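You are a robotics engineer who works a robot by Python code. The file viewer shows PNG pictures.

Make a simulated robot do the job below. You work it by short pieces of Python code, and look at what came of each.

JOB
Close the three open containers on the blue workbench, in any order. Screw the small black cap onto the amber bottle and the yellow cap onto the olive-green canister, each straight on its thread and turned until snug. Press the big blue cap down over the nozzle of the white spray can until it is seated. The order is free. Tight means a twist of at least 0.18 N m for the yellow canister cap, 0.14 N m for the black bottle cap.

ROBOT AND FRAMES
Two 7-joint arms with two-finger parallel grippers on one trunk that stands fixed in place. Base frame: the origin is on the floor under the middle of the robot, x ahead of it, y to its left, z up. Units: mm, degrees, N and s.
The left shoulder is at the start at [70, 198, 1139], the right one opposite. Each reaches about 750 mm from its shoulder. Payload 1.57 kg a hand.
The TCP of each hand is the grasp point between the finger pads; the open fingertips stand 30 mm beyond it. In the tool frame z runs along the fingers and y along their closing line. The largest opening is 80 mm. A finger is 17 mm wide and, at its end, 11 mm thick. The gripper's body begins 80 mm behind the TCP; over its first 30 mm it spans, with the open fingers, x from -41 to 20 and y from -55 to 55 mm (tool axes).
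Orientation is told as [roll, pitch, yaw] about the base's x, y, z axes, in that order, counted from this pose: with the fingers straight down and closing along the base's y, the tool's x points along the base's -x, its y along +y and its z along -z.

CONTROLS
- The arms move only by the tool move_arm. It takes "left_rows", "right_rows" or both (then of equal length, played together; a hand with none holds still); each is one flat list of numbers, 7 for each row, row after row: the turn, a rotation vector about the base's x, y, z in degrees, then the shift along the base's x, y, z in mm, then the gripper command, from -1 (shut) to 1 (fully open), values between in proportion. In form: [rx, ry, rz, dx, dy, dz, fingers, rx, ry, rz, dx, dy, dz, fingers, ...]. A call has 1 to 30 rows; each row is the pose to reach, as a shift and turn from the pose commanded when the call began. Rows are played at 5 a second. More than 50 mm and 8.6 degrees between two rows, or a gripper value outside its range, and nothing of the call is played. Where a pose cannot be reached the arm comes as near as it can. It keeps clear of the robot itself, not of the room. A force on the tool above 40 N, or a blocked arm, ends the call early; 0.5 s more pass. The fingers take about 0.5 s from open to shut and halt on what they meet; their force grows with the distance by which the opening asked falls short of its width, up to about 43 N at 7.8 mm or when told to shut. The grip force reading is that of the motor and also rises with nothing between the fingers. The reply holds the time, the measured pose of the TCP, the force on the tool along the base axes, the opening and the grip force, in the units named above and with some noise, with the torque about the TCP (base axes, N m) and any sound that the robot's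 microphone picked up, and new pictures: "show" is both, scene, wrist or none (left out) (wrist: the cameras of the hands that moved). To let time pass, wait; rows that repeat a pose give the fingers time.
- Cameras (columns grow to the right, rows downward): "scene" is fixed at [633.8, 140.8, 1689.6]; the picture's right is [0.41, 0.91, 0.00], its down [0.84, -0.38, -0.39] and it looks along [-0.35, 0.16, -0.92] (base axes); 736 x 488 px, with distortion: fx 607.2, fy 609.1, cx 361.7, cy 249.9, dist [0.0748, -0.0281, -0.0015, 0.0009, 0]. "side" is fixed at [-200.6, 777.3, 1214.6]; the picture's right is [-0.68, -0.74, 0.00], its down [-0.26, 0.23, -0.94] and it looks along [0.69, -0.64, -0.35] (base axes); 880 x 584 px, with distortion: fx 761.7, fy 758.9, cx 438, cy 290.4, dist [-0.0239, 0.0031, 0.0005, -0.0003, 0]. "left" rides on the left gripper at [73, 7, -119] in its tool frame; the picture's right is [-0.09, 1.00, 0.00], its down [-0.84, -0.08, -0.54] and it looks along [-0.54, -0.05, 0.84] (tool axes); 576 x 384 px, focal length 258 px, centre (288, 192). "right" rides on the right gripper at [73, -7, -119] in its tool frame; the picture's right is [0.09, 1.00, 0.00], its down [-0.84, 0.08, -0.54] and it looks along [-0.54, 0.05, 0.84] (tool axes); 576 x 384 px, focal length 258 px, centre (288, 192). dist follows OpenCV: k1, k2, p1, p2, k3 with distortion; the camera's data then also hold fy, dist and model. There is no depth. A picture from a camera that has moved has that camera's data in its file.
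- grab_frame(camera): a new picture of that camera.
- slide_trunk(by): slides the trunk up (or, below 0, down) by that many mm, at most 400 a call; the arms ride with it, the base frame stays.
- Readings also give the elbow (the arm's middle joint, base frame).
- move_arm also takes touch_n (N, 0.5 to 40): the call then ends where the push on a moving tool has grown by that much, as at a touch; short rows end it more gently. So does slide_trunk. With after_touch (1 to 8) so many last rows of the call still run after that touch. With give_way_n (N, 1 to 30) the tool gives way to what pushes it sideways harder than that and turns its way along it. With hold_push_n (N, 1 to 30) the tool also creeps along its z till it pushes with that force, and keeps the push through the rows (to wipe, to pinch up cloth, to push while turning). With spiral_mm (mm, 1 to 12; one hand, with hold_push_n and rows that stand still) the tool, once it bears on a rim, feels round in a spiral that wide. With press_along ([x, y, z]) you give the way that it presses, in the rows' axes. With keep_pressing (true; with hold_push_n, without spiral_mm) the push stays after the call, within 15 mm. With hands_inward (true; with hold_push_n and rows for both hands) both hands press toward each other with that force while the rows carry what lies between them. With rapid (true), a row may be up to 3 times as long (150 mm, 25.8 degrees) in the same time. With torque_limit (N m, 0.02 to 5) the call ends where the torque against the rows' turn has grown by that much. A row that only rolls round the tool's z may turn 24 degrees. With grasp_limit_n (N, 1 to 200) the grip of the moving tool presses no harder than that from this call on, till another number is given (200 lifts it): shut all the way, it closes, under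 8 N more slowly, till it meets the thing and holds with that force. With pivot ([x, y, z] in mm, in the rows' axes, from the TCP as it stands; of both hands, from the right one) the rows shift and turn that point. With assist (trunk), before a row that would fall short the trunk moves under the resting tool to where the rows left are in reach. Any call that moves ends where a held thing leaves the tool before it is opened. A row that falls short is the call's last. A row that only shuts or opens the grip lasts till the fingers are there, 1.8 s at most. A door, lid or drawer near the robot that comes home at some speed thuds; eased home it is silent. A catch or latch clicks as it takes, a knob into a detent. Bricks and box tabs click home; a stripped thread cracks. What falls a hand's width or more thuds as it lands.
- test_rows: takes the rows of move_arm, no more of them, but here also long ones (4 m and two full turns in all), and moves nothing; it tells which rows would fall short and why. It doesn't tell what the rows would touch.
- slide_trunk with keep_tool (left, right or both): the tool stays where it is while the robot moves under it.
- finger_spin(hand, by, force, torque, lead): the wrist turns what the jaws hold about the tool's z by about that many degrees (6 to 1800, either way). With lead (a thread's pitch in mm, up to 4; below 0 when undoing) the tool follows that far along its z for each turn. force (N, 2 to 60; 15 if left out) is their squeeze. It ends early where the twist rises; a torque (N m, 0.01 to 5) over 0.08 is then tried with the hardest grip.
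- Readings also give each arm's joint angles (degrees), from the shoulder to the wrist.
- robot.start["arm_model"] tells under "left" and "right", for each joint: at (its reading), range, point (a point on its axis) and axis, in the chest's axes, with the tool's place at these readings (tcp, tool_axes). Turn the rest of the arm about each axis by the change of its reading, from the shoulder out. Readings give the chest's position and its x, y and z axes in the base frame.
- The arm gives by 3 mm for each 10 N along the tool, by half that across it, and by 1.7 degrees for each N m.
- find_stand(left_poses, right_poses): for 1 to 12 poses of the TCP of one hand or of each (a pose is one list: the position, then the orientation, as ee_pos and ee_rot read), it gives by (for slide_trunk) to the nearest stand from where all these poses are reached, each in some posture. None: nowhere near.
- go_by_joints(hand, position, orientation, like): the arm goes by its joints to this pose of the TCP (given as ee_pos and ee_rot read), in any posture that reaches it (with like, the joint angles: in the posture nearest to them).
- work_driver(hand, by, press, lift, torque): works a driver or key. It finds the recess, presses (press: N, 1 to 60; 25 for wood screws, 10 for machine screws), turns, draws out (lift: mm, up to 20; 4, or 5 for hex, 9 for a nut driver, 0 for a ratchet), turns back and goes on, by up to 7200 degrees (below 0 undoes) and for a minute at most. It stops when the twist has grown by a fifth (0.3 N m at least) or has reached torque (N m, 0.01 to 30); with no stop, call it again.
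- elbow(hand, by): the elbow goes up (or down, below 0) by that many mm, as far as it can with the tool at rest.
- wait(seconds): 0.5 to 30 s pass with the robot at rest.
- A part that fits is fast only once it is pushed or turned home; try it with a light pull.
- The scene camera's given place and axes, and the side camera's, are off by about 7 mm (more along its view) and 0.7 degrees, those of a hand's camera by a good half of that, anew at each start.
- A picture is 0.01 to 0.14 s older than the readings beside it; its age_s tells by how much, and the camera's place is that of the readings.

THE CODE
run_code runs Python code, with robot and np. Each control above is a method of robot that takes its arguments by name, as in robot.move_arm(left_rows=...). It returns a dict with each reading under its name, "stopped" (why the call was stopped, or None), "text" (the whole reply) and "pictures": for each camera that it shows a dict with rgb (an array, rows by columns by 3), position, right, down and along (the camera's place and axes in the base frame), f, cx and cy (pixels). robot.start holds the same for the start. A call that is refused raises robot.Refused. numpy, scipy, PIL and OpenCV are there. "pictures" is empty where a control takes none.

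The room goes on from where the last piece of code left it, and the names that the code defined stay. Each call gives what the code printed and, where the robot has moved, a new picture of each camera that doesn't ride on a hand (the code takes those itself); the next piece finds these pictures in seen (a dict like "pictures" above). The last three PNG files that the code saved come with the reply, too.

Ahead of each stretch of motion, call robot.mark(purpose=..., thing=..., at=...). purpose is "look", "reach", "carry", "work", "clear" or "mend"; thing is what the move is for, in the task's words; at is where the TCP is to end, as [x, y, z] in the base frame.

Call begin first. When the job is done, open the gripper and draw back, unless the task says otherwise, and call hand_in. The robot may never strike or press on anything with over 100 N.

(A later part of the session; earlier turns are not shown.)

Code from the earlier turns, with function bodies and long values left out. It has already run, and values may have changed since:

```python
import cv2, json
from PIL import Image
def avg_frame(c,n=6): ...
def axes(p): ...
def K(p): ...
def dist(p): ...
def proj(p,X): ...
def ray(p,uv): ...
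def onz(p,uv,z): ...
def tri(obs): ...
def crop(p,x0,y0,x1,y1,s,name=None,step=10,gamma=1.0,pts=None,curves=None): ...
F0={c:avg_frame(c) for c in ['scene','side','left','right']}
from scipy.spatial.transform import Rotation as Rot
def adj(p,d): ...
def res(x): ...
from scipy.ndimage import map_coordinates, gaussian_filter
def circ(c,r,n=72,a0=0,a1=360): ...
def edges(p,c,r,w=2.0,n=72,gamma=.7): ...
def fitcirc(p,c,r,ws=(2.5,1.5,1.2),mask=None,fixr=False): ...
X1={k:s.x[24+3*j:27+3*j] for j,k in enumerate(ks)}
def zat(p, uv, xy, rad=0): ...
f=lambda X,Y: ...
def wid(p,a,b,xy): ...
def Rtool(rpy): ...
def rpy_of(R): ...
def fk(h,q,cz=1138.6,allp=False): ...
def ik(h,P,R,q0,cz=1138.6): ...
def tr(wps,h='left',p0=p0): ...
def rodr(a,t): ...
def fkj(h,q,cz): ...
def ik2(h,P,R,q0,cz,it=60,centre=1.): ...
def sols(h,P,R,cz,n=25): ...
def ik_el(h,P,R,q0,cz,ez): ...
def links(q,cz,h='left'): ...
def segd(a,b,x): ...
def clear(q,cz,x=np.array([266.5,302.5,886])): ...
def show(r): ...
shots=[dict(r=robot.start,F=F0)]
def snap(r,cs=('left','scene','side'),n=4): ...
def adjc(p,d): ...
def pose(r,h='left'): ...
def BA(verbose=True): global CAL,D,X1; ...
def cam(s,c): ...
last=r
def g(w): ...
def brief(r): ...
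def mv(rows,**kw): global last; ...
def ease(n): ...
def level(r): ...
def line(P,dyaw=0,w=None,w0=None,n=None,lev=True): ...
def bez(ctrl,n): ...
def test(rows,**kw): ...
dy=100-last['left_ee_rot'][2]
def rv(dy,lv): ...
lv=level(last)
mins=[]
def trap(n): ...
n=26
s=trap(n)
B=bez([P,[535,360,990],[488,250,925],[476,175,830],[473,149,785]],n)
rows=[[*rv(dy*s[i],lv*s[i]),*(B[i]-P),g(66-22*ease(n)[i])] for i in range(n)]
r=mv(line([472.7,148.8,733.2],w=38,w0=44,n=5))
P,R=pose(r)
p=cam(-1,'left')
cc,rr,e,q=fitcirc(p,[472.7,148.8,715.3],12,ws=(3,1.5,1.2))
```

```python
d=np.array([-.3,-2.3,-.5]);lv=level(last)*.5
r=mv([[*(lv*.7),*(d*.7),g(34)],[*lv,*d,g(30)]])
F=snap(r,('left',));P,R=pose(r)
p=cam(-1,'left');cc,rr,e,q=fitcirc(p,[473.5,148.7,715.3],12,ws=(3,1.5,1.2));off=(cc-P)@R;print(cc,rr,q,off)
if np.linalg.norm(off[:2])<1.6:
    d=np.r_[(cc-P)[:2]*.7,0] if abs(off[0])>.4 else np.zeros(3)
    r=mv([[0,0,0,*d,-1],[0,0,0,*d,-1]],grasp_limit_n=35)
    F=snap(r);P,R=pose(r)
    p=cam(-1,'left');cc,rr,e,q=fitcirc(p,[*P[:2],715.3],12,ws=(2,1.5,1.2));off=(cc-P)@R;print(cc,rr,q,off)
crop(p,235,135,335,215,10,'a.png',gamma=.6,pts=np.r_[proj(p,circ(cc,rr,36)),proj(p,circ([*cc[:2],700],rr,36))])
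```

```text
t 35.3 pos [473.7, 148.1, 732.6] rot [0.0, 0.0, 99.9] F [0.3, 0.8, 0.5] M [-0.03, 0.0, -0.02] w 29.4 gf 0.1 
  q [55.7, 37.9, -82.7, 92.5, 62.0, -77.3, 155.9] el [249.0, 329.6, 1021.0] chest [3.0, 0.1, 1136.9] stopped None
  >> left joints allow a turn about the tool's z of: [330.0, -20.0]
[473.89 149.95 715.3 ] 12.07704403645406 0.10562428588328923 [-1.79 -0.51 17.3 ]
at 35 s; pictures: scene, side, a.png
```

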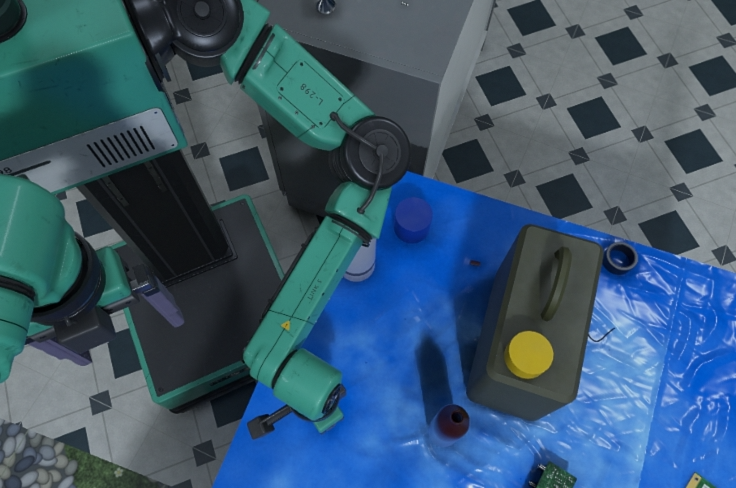

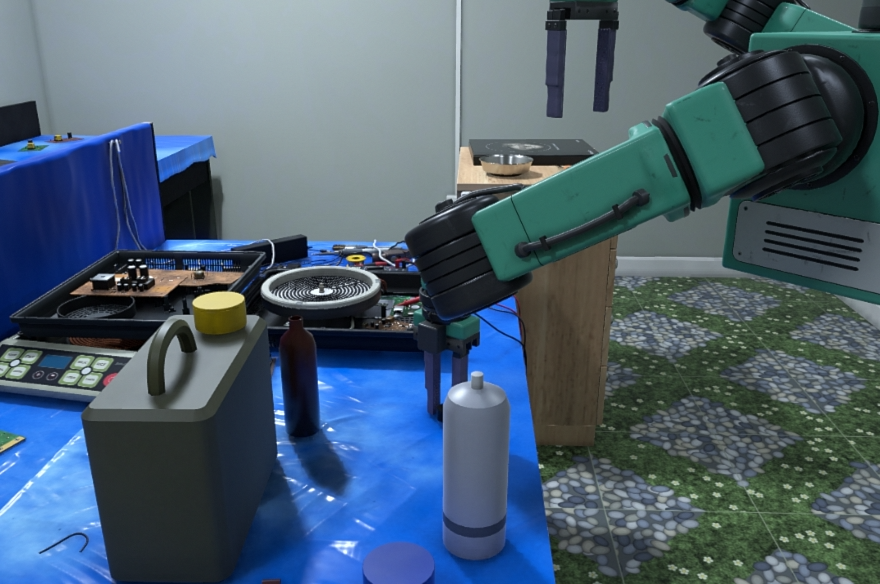

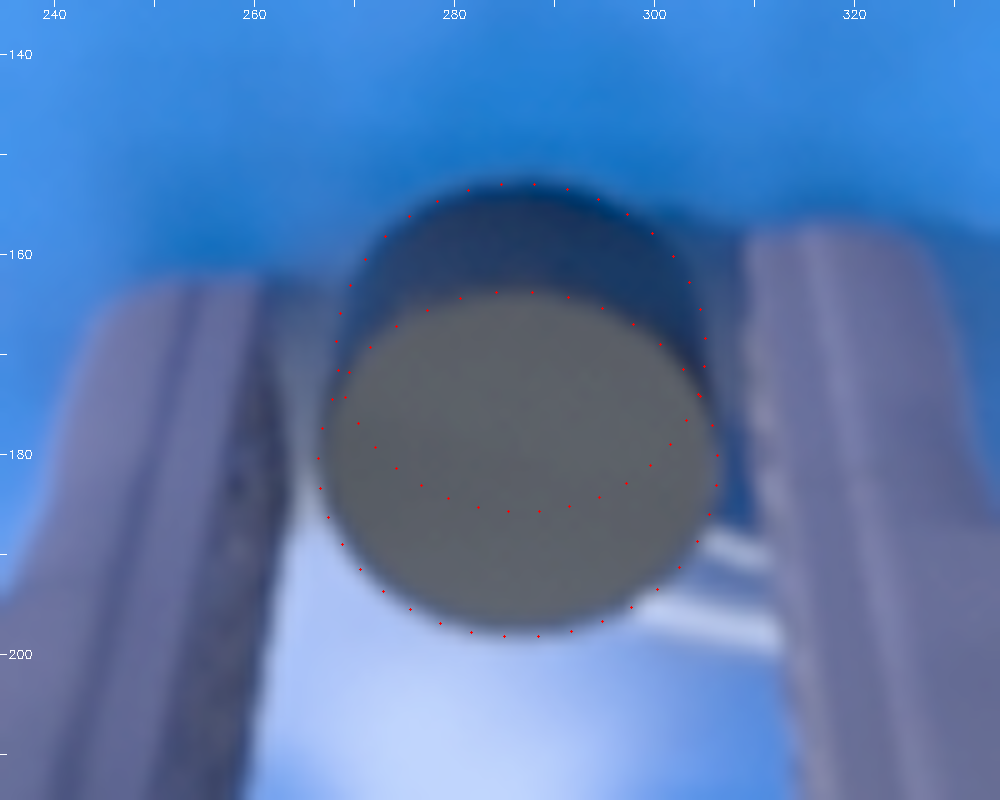

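```python
ts=[];As=[]
for i,sh in enumerate(shots):
    P,R=pose(sh['r']);p=sh['F']['left'];ts.append((p['position']-P)@R);As.append(axes(p)@R);print(i,ts[-1],p['position'],np.round(As[-1][2],4).tolist())
p=robot.start['pictures']['left'];P,R=pose(robot.start);print((p['position']-P)@R)
t0=np.median(ts,0);A0=Rot.from_matrix(As).mean().as_matrix();print(t0,np.round(A0,4).tolist())
def tcp_of(p):
    R=axes(p).T@A0;return p['position']-R@t0,R
def toolcam(p):
    q=dict(p);q['position']=t0.copy();q['right'],q['down'],q['along']=A0;return adjc(q,D['left'])
for i,z,r0 in [(2,11,27.5),(3,10.9,27.5),(5,10.9,27.5),(8,18,12),(9,17.4,12)]:
    p=shots[i]['F']['left'];cc,rr,e,q=fitcirc(toolcam(p),[0,0,z],r0,ws=(3,1.5,1.2));print(i,cc,rr,tcp_of(p)[0],rpy_of(tcp_of(p)[1]))
for i in range(3):
    p=robot.grab_frame(camera='left')['pictures']['left'];cc,rr,e,q=fitcirc(toolcam(p),[0,0,17.4],12,ws=(3,1.5,1.2));print(cc,rr,tcp_of(p)[0],rpy_of(tcp_of(p)[1]))
```

```text
0 [  74.11    6.29 -118.58] [ 298.7  413.3 1246.5] [-0.5418, -0.0499, 0.839]
1 [  74.8     6.68 -120.32] [384.2 172.8 959.5] [-0.5398, -0.0473, 0.8405]
2 [  73.53    8.39 -119.53] [379.7 173.2 858.6] [-0.539, -0.05, 0.8408]
3 [  73.51    6.76 -117.92] [378.8 174.5 856.2] [-0.5403, -0.0494, 0.84]
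4 [  74.64    7.21 -117.44] [ 573.3  358.2 1101.8] [-0.5426, -0.0487, 0.8386]
5 [  75.26    6.03 -118.63] [ 613.4  384.2 1051.7] [-0.5391, -0.0487, 0.8409]
6 [  72.86    7.94 -118.09] [ 572.4  490.  1046.7] [-0.5391, -0.0501, 0.8408]
7 [  73.57    7.17 -118.86] [477.9  73.1 902.9] [-0.5415, -0.0507, 0.8392]
8 [  74.51    7.21 -116.6 ] [479.8  77.1 850.3] [-0.5411, -0.0491, 0.8395]
9 [  73.38    5.9  -120.2 ] [480.5  74.8 852.8] [-0.5413, -0.0493, 0.8394]
[  74.11    6.29 -118.58]
[  73.84    6.96 -118.61] [[-0.0926, 0.9957, -0.0011], [-0.8362, -0.0784, -0.5428], [-0.5406, -0.0493, 0.8399]]
2 [-1.19  0.13 11.  ] 27.478569553718355 [386.96 246.19 739.49] [-0.11  0.4  89.94]
3 [-0.14  0.3  10.9 ] 27.651269042683825 [386.33 248.3  737.6 ] [-0.18  0.01 89.86]
5 [-0.22  0.45 10.9 ] 27.813029250872972 [548.43 419.64 932.99] [ -0.29   0.11 157.25]
8 [ 0.63  0.32 18.  ] 12.056003644746633 [473.83 150.46 731.34] [  0.03   0.27 100.03]
9 [-0.31  0.68 17.4 ] 11.935419291627799 [474.65 148.84 734.26] [-0.03 -0.05 99.94]
[-0.29  0.67 17.4 ] 11.941700666494848 [474.65 148.84 734.26] [-0.03 -0.05 99.94]
[-0.29  0.69 17.4 ] 11.947657068990134 [474.65 148.84 734.26] [-0.03 -0.05 99.94]
[-0.28  0.7  17.4 ] 11.965124061891292 [474.65 148.84 734.26] [-0.03 -0.05 99.94]
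at 35 s; pictures: none, as the robot has not moved
```

```python
r=mv([[0,0,0,0,0,0,-1]],grasp_limit_n=35)
F=snap(r,('left',));cc,rr,e,q=fitcirc(toolcam(F['left']),[0,0,17.4],12,ws=(2,1.5,1.2));print('cap in tool',cc,rr,q)
P=np.array(last['left_ee_pos']);n=13
B=bez([[*P,0],[P[0],P[1]+5,830,0],[510,240,925,20],[552,305,920,36]],n)
rows=[[0,0,b[3],*(b[:3]-P),-1] for b in B];print(np.abs(np.diff(rows,axis=0)).max(0))
q=np.array(last['left_joint angles']);mins=[]
for i in range(n):
    q,e,pts=ik2('left',B[i,:3],Rtool([0,0,100+B[i,3]]),q,1138,it=15,centre=0);mins.append([*B[i],q[6],clear(q,1138).min(),clear(q,1138,np.array([390,58,1102])).min()])
mins=np.array(mins);print(mins.round())
if 20<r['left_gripper_width']<25 and r['left_gripper_force']>20 and np.linalg.norm(cc[:2])<1.5 and mins[:,-1].min()>100 and test(rows):
    robot.mark(purpose='carry',thing='small black cap',at=[575,310,881])
    r=mv(rows);F=snap(r)
    p=cam(-1,'left');crop(p,220,80,350,210,7,'a.png',gamma=.6,pts=proj(p,circ(X1['bneck'],8.6,24)))
    p=cam(-1,'side');crop(p,265,265,345,345,11,'b.png',gamma=.6)
```

```text
t 36.1 pos [474.1, 148.4, 732.7] rot [0.2, 0.0, 99.9] F [0.6, -0.2, -0.3] M [0.02, -0.01, 0.0] w 23.8 gf 33.5 
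  q [55.7, 37.8, -82.6, 92.2, 62.3, -77.3, 155.7] el [249.0, 329.6, 1021.0] chest [3.0, 0.1, 1136.9] stopped None
  >> left joints allow a turn about the tool's z of: [330.0, -20.0]
cap in tool [-0.47  0.55 17.4 ] 11.92256835369582 0.191054827934735
[ 0.    0.    5.2  11.37 22.01 26.12  0.  ]
[[474. 149. 737.   0. 155. 118. 169.]
 [474. 150. 750.   0. 156. 124. 158.]
 [476. 154. 770.   1. 157. 134. 143.]
 [479. 162. 794.   3. 158. 147. 128.]
 [484. 174. 820.   5. 159. 161. 119.]
 [491. 190. 846.   9. 160. 176. 120.]
 [500. 209. 870.  13. 161. 190. 133.]
 [510. 231. 891.  18. 162. 202. 154.]
 [521. 253. 906.  23. 163. 211. 178.]
 [533. 273. 915.  28. 163. 216. 202.]
 [543. 290. 919.  32. 163. 218. 221.]
 [549. 301. 920.  35. 163. 219. 233.]
 [552. 305. 920.  36. 163. 219. 237.]]
every row is in reach
t 39.7 pos [550.4, 306.2, 919.0] rot [0.2, -0.2, 136.0] F [0.2, 0.5, -1.0] M [-0.01, 0.01, 0.02] w 23.8 gf 32.7 
  q [74.3, 45.7, -67.0, 76.3, 76.3, -98.6, 163.3] el [259.9, 357.1, 1096.7] chest [3.1, 1.4, 1136.8] stopped None
  >> left joints allow a turn about the tool's z of: [330.0, -10.0]
at 40 s; pictures: scene, side, a.png, b.png
```

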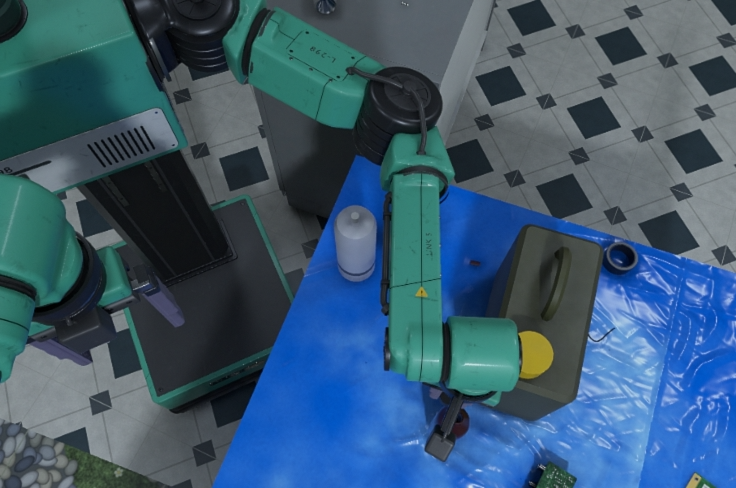

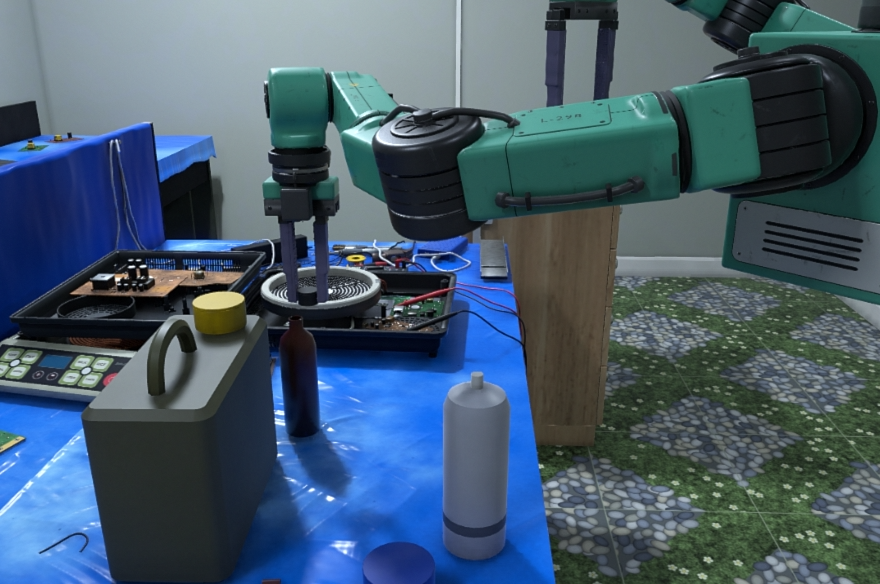

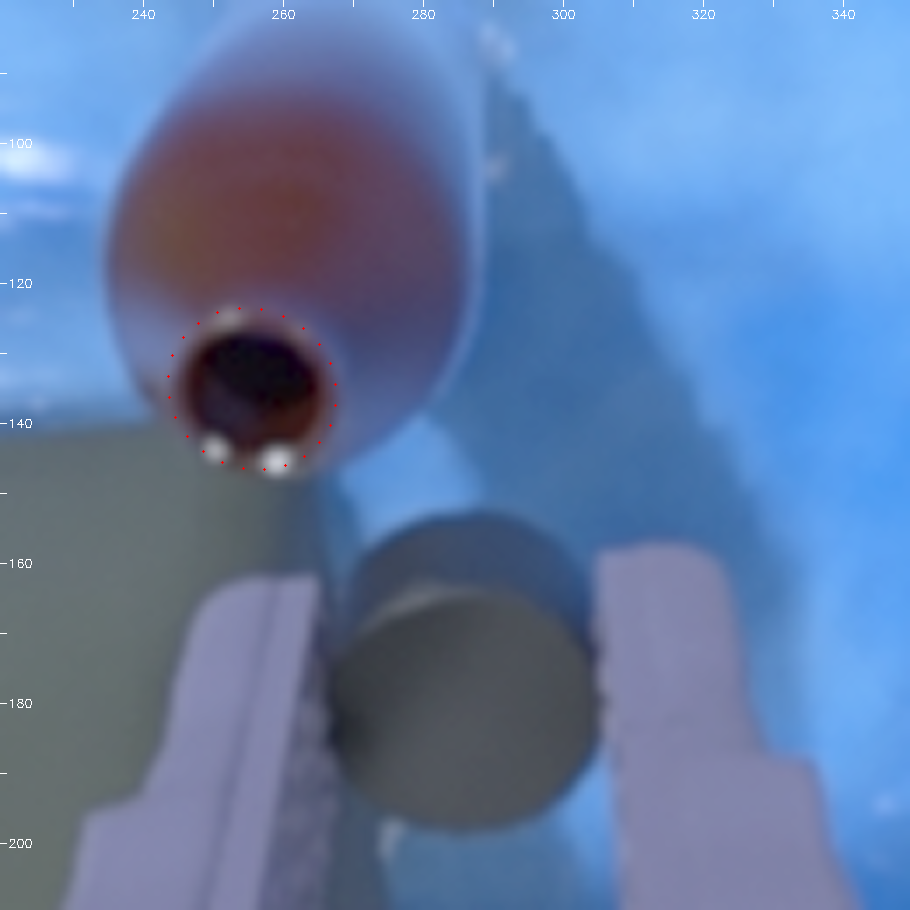

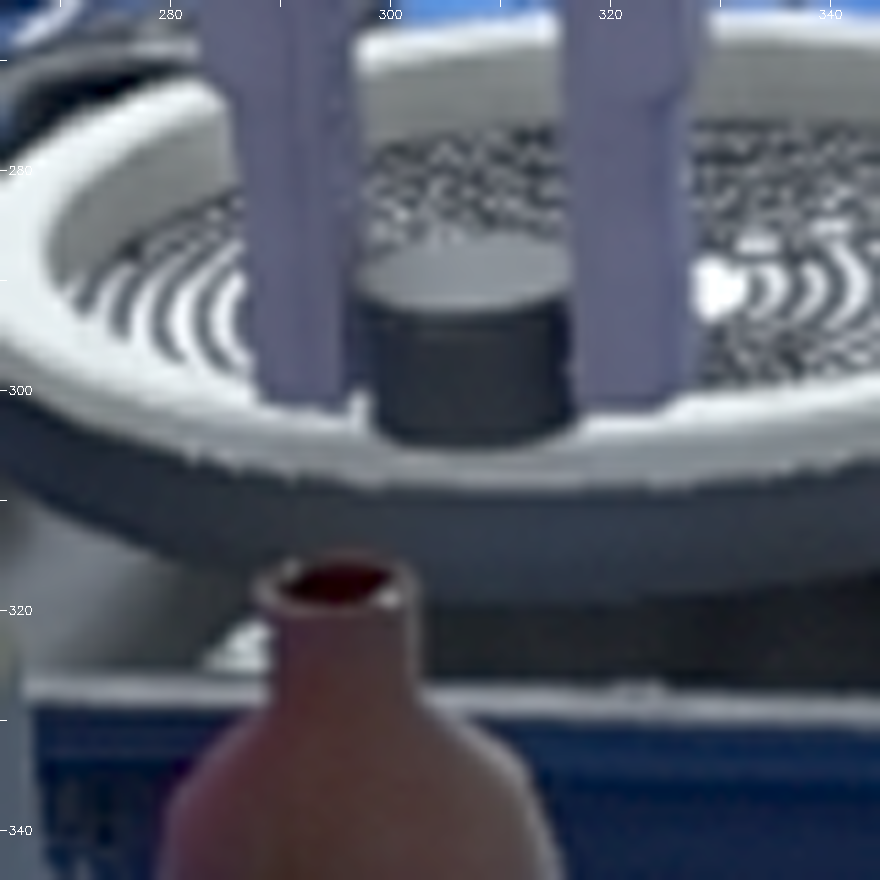

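```python
P,R=pose(last);P2,R2=tcp_of(F['left']);print(P,P2,rpy_of(R2));Pm=(P+P2)/2
tc=toolcam(F['left'])
capk,rr,e,q=fitcirc(tc,[0,0,17.4],12,ws=(2,1.5,1.2));print('cap',capk,rr,q)
dz=Pm[2]-X1['bneck'][2]
nk,rr,e,q=fitcirc(tc,onz(tc,(255.6,135.8),dz),7,ws=(1.5,1.2));print('neck',nk,rr,q,proj(tc,nk))
uvb=proj(tc,nk)[0]
Rm=Rot.from_matrix([R,R2]).mean().as_matrix()
d=Rm@nk-Rm@np.array([-.4,.4,0]);print('shift',d,Pm+d)
S=cam(-1,'side');print('side: cap',proj(S,Pm-[0,0,17.4]),proj(S,Pm-[0,0,32.7]),'neck',proj(S,X1['bneck']))
lv=level(last)*.7
B=bez([[0,0,0,0],[d[0],d[1],-3,.9],[d[0],d[1],896-Pm[2],1]],5)
rows=[[*rv(7*b[3],lv*b[3]),*b[:3],-1] for b in B]
if np.linalg.norm((Pm+d-X1['bneck'])[:2])<2.5 and test(rows):
    r=mv(rows);F=snap(r)
    p=toolcam(F['left']);dz=r['left_ee_pos'][2]-858.2
    a=crop(p,235,110,335,210,8,gamma=.6,pts=np.r_[proj(p,circ([0,0,dz],8.6,24)),proj(p,circ([0,0,dz+35],23,48))])
    b=crop(F['side'],270,285,320,335,16,gamma=.6);Image.fromarray(np.hstack([a,b])).save('a.png')
    crop(tc,220,80,320,180,8,'b.png',gamma=.6,pts=np.r_[proj(tc,circ(nk,8.6,24)),proj(tc,circ(nk+[0,0,35],23,48))])
```

```text
[550.4 306.2 919. ] [551.3  305.41 919.19] [ -0.07  -0.22 135.89]
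cap [-0.83  0.32 17.4 ] 11.818786516900076 0.21031277830504547
neck [ 14.53 -20.4   60.94] 6.674174539053592 0.29580522799863734 [[255.6  135.63]]
shift [ 24.98   4.67 -61.02] [575.83 310.48 858.08]
side: cap [[307.   289.55]] [[307.7  301.36]] neck [[294.83 317.95]]
every row is in reach
t 41.2 pos [577.6, 309.5, 894.9] rot [-0.3, -0.2, 142.9] F [0.2, 0.5, 1.0] M [-0.01, 0.02, -0.01] w 23.8 gf 32.9 
  q [75.6, 38.5, -70.2, 62.4, 74.7, -94.0, 164.3] el [276.7, 332.4, 1094.5] chest [4.5, 1.0, 1138.7] stopped None
  >> left joints allow a turn about the tool's z of: [330.0, -10.0]
at 41 s; pictures: scene, side, a.png, b.png
```

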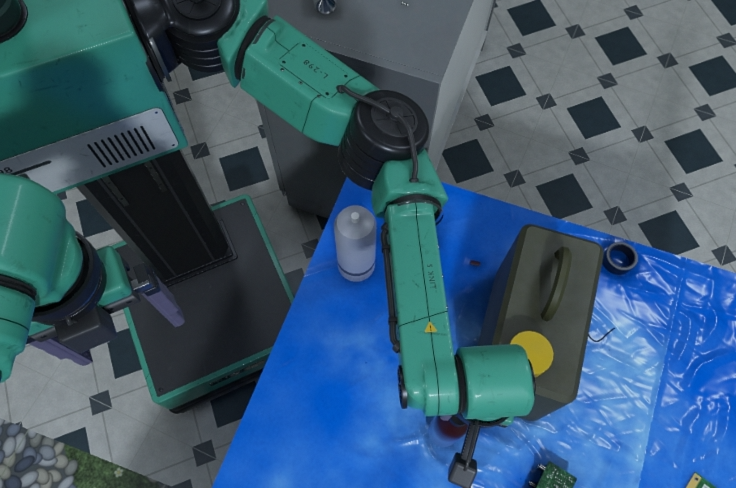

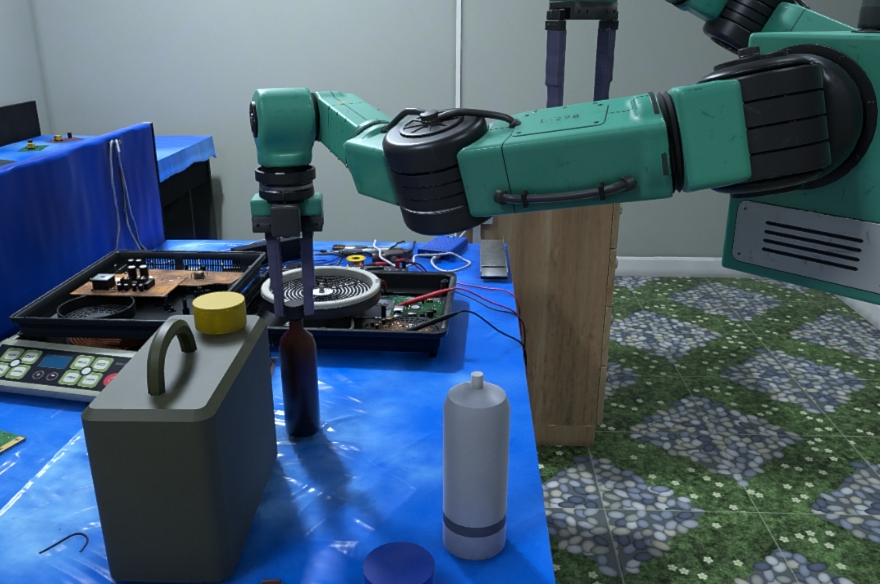

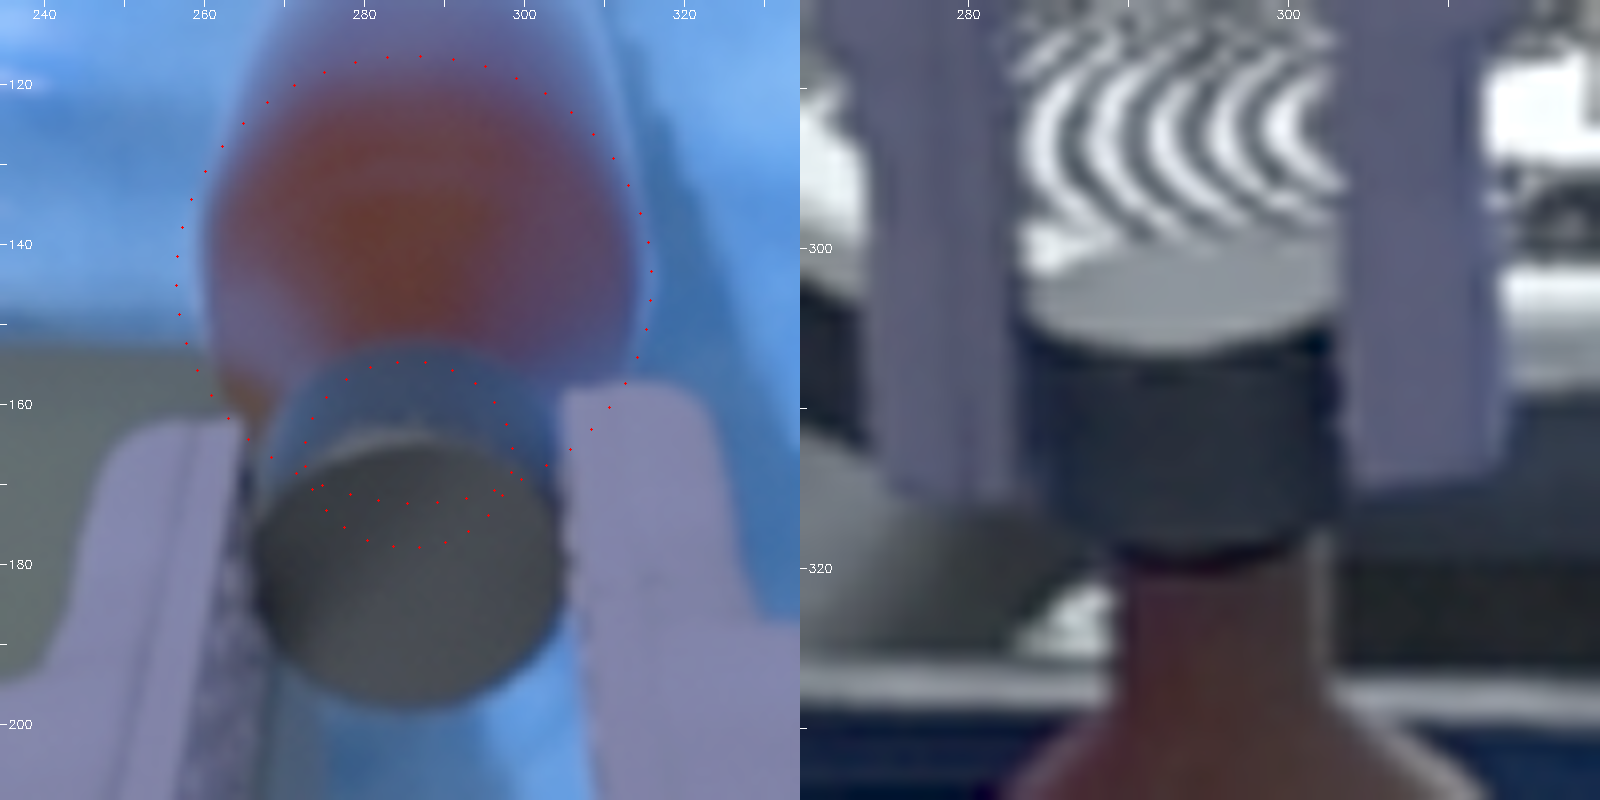

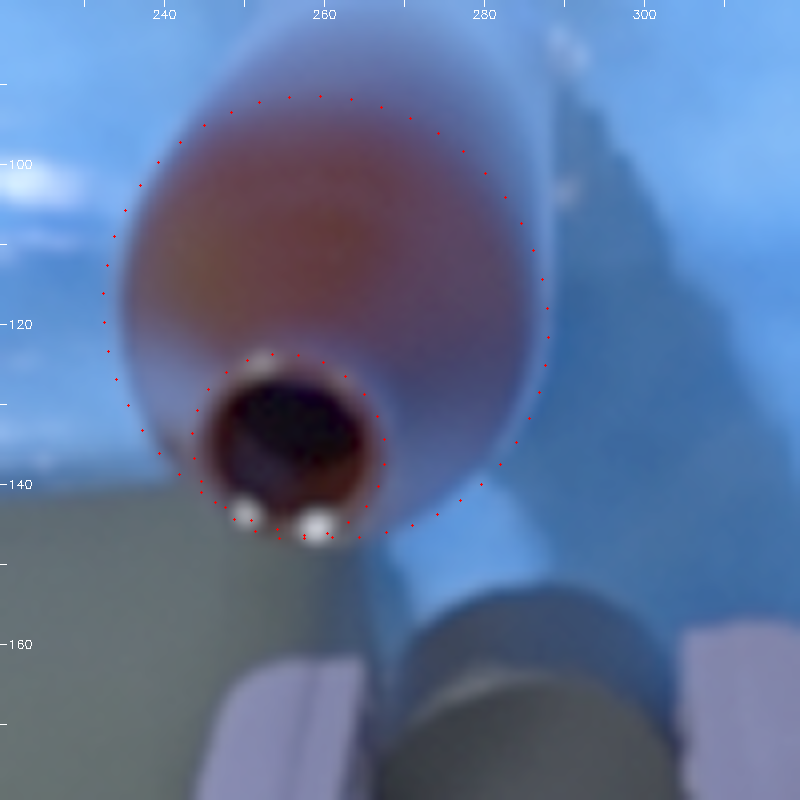

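```python
print(tcp_of(F['left'])[0],rpy_of(tcp_of(F['left'])[1]))
d=np.array([-2.0,0.4]);lv=level(last)*.6
rows=[[*lv,*d,-.5,-1]]+[[*lv,*d,-z,-1] for z in np.arange(1.5,22,1.5)]
r=mv(rows,touch_n=3)
F=snap(r);print(tcp_of(F['left'])[0],rpy_of(tcp_of(F['left'])[1]))
def bview():
    p=toolcam(F['left']);dz=last['left_ee_pos'][2]-858.2
    a=crop(p,235,110,335,210,8,gamma=.6,pts=np.r_[proj(p,circ([0,0,dz+35],23,48))])
    b=crop(F['side'],270,295,320,345,16,gamma=.6);Image.fromarray(np.hstack([a,b])).save('a.png')
    Image.fromarray(np.hstack([crop(f,260,295,340,445,6,gamma=.6) for f in (F0['side'],F['side'])])).save('b.png')
bview()
```

```text
[577.42 310.01 896.05] [ -0.28  -0.17 142.86]
t 43.0 pos [574.9, 310.3, 893.6] rot [-0.2, -0.1, 142.9] F [-0.5, 0.2, 0.4] M [-0.01, 0.01, -0.03] w 23.8 gf 32.8 
  q [75.0, 39.0, -70.0, 63.2, 74.7, -93.8, 164.5] el [277.9, 335.9, 1093.6] chest [4.1, 1.0, 1138.6] stopped stopped in row 6 (left hand): the force on the tool changed by as much as was asked; the commanded pose now lies on the row's line, as far along as the tool got
  >> left joints allow a turn about the tool's z of: [330.0, -10.0]
  >> stopped in row 6 (left hand): the force on the tool changed by as much as was asked; the commanded pose now lies on the row's line, as far along as the tool got
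[574.67 310.59 891.99] [ -0.21  -0.05 142.91]
at 43 s; pictures: scene, side, a.png, b.png
```

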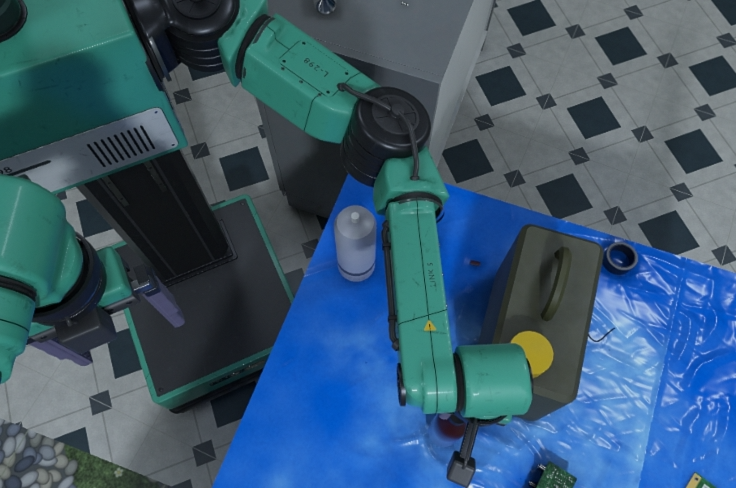

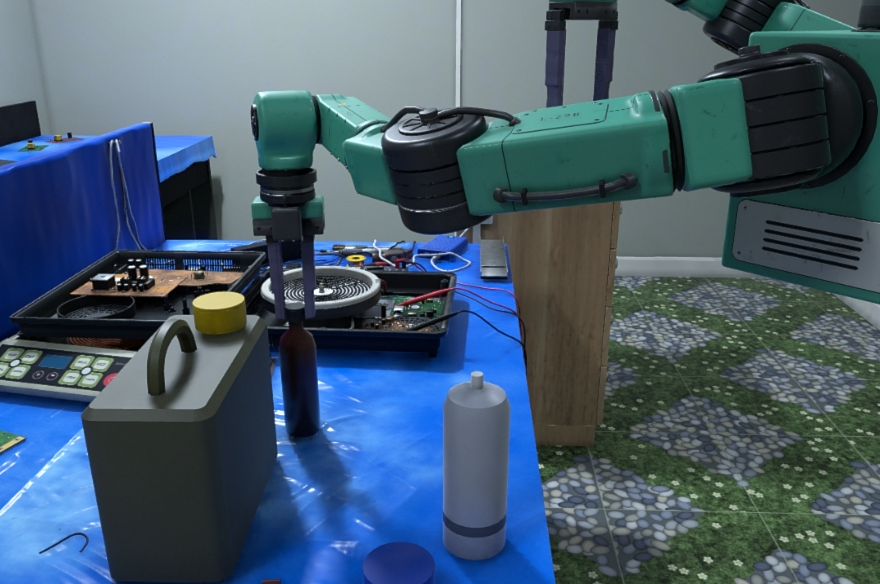

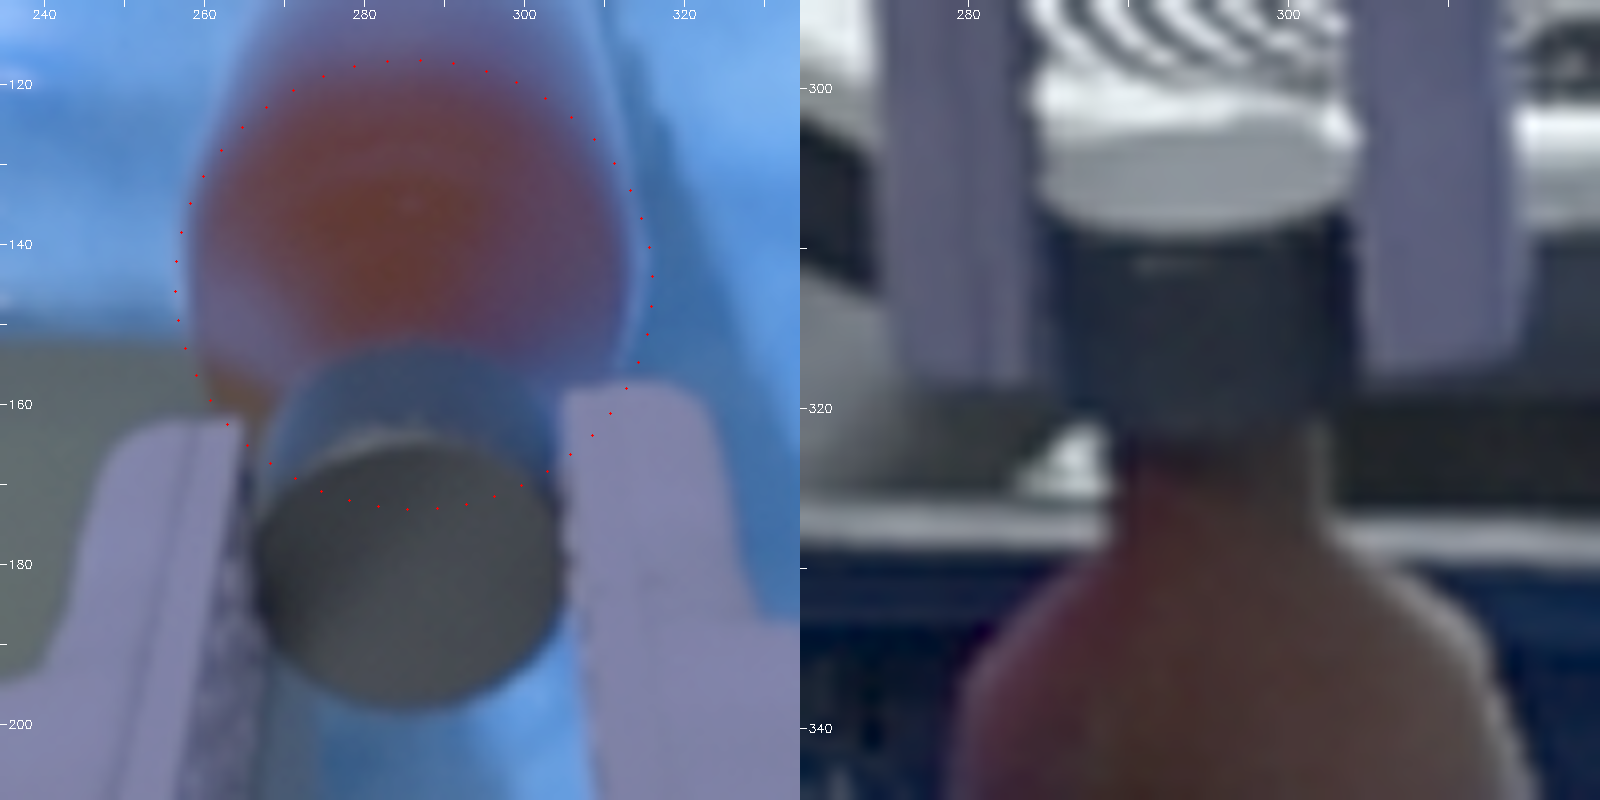

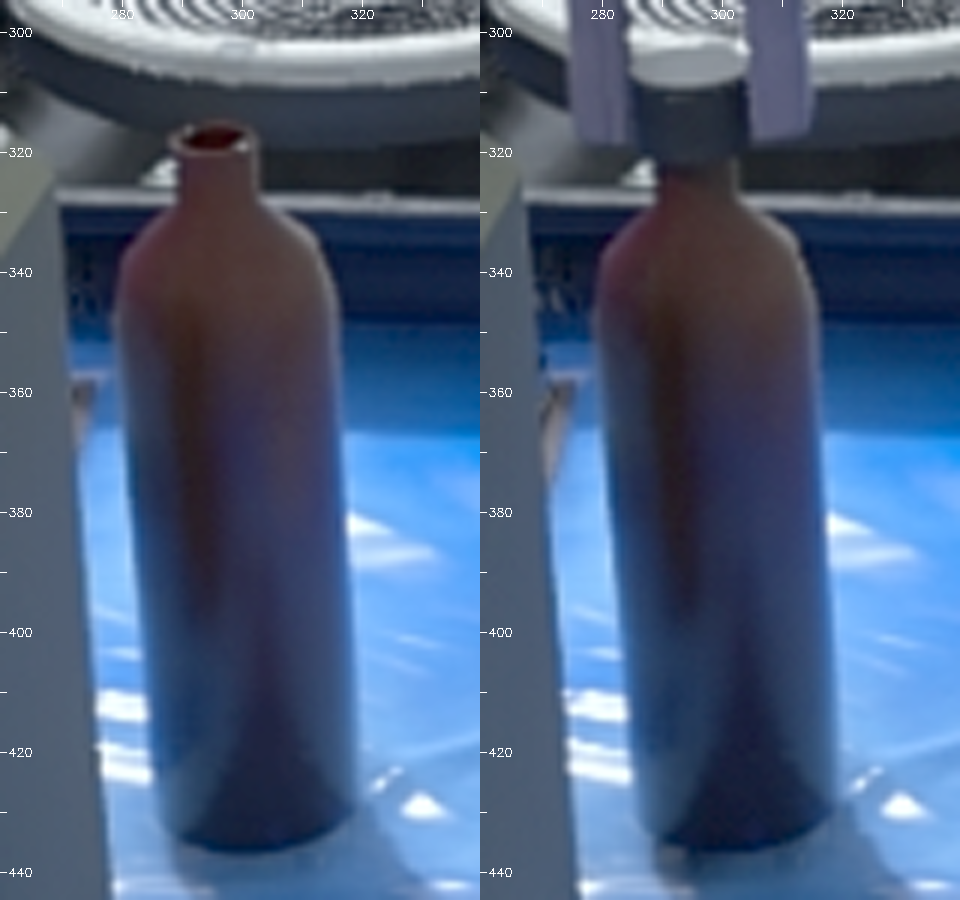

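```python
for j,i in enumerate((-3,-1)):
    crop(shots[i]['F']['left'],0,0,576,384,2,'ab'[j]+'.png',gamma=.7,step=20)
Image.fromarray(np.hstack([crop(shots[i]['F']['scene'],400,390,500,488,4,gamma=.6) for i in (0,-3,-2,-1)])).save('c.png')
```

```text
at 43 s; pictures: a.png, b.png, c.png
```

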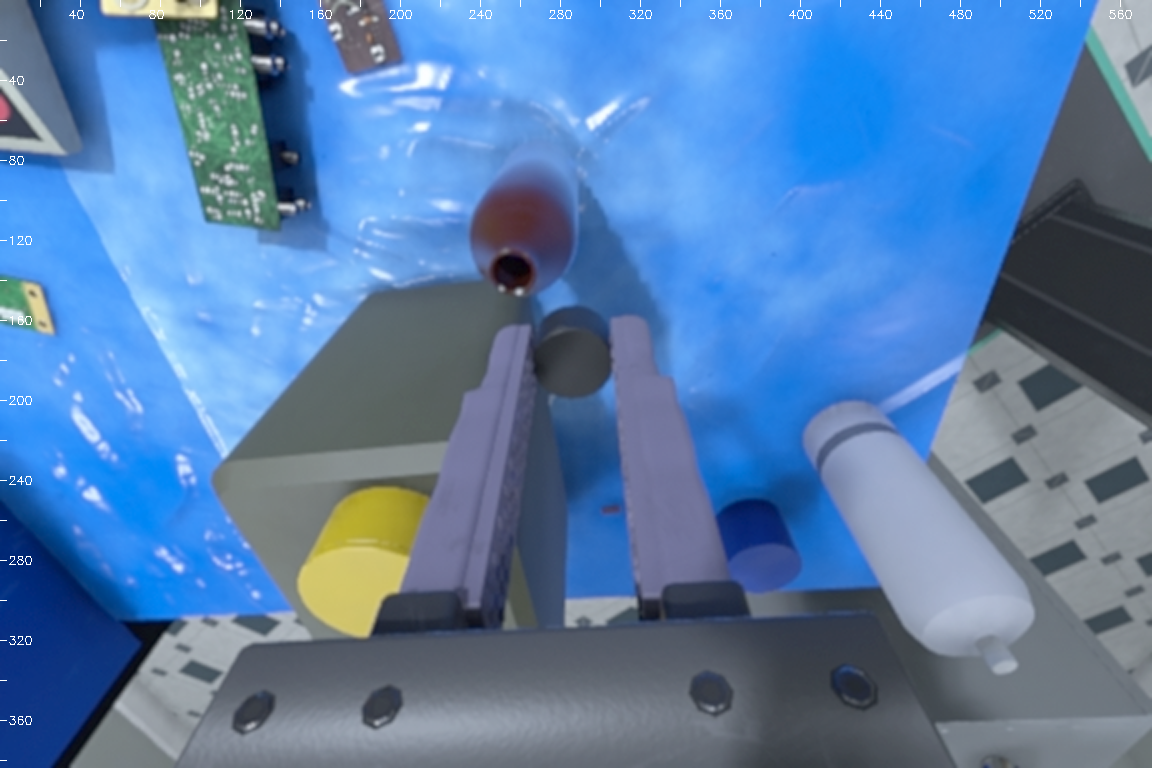

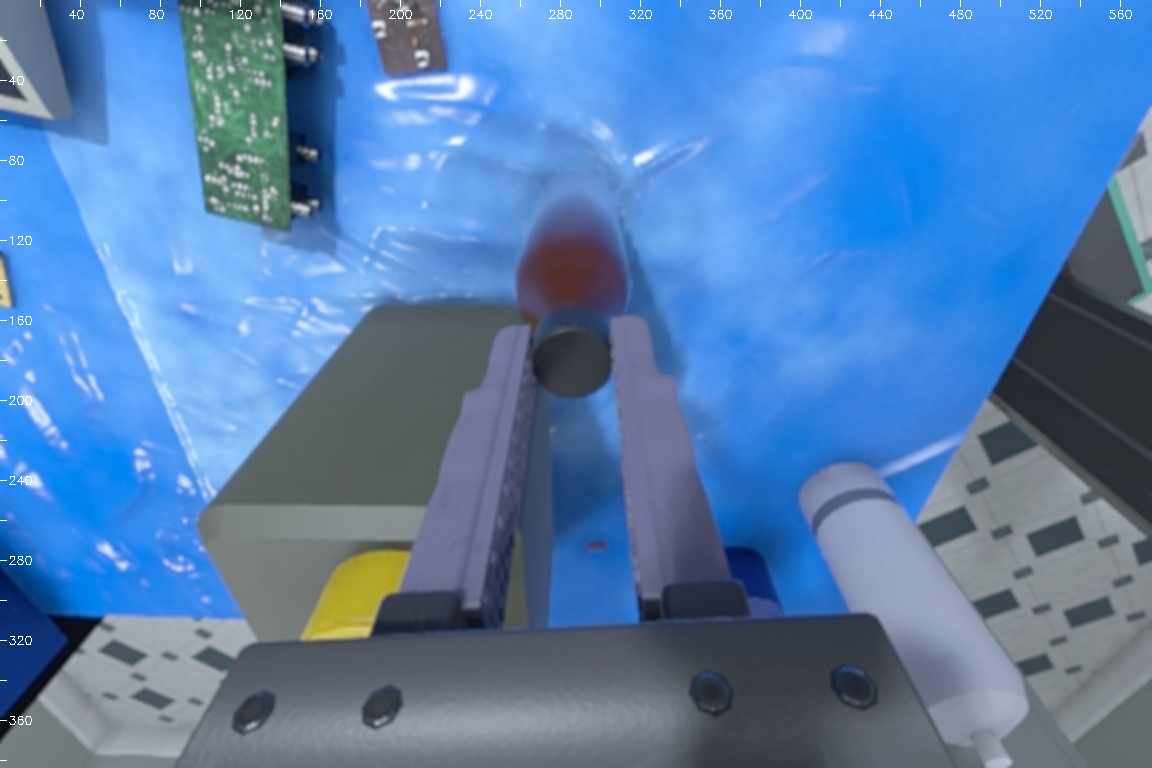

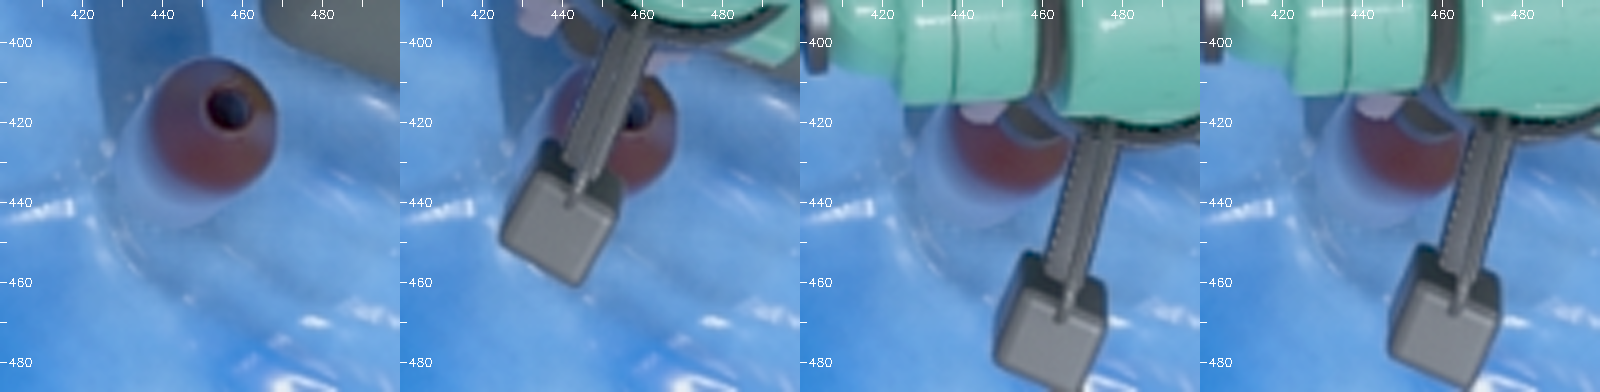

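```python
Sc=cam(0,'scene');nb=onz(Sc,(457.2,416.25),859.3);print(nb)
ims=[crop(F0['scene'],440,402,474,436,14,gamma=.6,pts=proj(Sc,circ(nb,8.7,24)))]
for i,zb in ((-2,862.7),(-1,859.8)):
    ims.append(crop(shots[i]['F']['scene'],440,402,474,436,14,gamma=.6,pts=np.r_[proj(Sc,circ([*nb[:2],zb],11.9,24,-100,60)),proj(Sc,circ([*nb[:2],zb+15.3],11.9,24,-100,60))]))
Image.fromarray(np.hstack(ims)).save('a.png')
def mpose(i):
    P,R=pose(shots[i]['r']);P2,R2=tcp_of(shots[i]['F']['left']);return (P+P2)/2,Rot.from_matrix([R,R2]).mean().as_matrix()
def mcam(i):
    P,R=mpose(i);q=dict(shots[i]['F']['left']);q['position']=P+R@t0;q['right'],q['down'],q['along']=A0@R.T;return adjc(q,D['left'])
def ortho(p,c,z,ang,hw,res=.25):
    u=np.array([np.cos(np.radians(ang)),np.sin(np.radians(ang))]);v=np.array([-u[1],u[0]])
    a=np.arange(-hw,hw,res);A,Bb=np.meshgrid(a,a);X=np.c_[(c[0]+A*u[0]+Bb*v[0]).ravel(),(c[1]+A*u[1]+Bb*v[1]).ravel(),np.full(A.size,z)]
    uv=proj(p,X).reshape(*A.shape,2).astype(np.float32);return cv2.remap(p['rgb'],uv[...,0],uv[...,1],cv2.INTER_CUBIC)
c=onz(mcam(-1),(160,270),887.5);print(c)
ims=[]
for i in (-3,-2,-1):
    o=ortho(mcam(i),c,887.5,43,40);ims.append(o)
    pr=o[:,120:220].astype(float).mean(1);gr=np.linalg.norm(np.gradient(gaussian_filter(pr,(1.5,0)),axis=0),axis=1)
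    j=140+gr[140:180].argmax();k=80+gr[80:135].argmax();print(i,mpose(i)[0],j*.25-40,k*.25-40)
Image.fromarray(np.hstack(ims)).save('b.png')
print('neck from approach',onz(mcam(-3),uvb,859.3))
for i in(-2,-1):
    P,R=mpose(i);print('cap bottom',P+R@[-.6,.4,32.7])
```

```text
[576.22 310.08 859.3 ]
[586.62 418.71 887.5 ]
-3 [550.85 305.81 919.09] -1.0 -15.0
-2 [577.51 309.76 895.47] -1.5 -17.75
-1 [574.79 310.45 892.79] -0.75 -17.25
neck from approach [575.43 310.01 859.3 ]
cap bottom [576.8  310.   862.77]
cap bottom [574.1  310.61 860.09]
at 43 s; pictures: a.png, b.png
```

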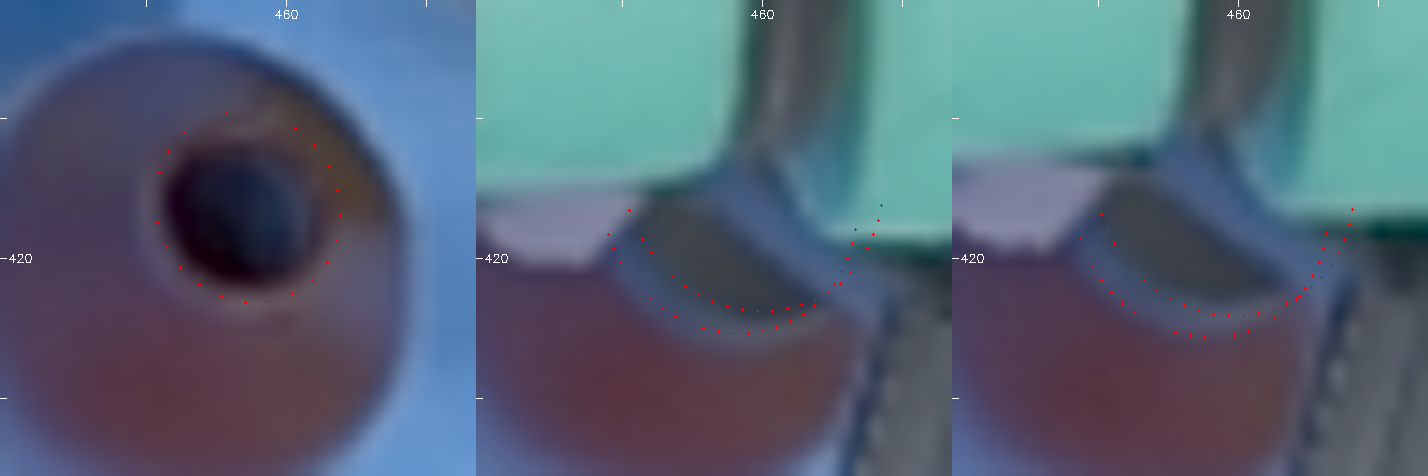

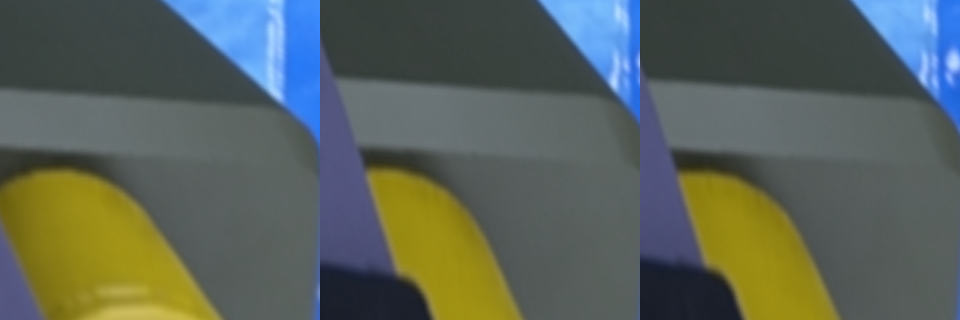

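```python
d=np.array([1.2,-0.5])
rows=[[0,0,0,*d,.5,-1],[0,0,0,*d,.3,-1]]+[[0,0,0,*d,-z,-1] for z in np.arange(1,18,1.3)]
r=mv(rows,touch_n=3)
F=snap(r);print(mpose(-1)[0],rpy_of(mpose(-1)[1]))
bview()
zb=mpose(-1)[0][2]-32.9
crop(F['scene'],440,402,474,436,14,'c.png',gamma=.6,pts=np.r_[proj(Sc,circ([*nb[:2],zb],11.9,24,-100,60)),proj(Sc,circ([*nb[:2],zb+15.3],11.9,24,-100,60))])
```

```text
t 44.5 pos [577.6, 308.8, 892.7] rot [-0.2, -0.1, 142.9] F [-1.1, -0.3, 0.0] M [0.01, -0.02, 0.0] w 23.8 gf 33.2 
  q [75.1, 38.4, -70.0, 62.3, 74.5, -93.8, 164.2] el [276.4, 331.4, 1092.2] chest [4.3, 1.0, 1138.6] stopped stopped in row 5 (left hand): the force on the tool changed by as much as was asked; the commanded pose now lies on the row's line, as far along as the tool got
  >> left joints allow a turn about the tool's z of: [330.0, -10.0]
  >> stopped in row 5 (left hand): the force on the tool changed by as much as was asked; the commanded pose now lies on the row's line, as far along as the tool got
[577.47 309.45 892.72] [ -0.21  -0.1  142.9 ]
at 44 s; pictures: scene, side, a.png, b.png, c.png
```

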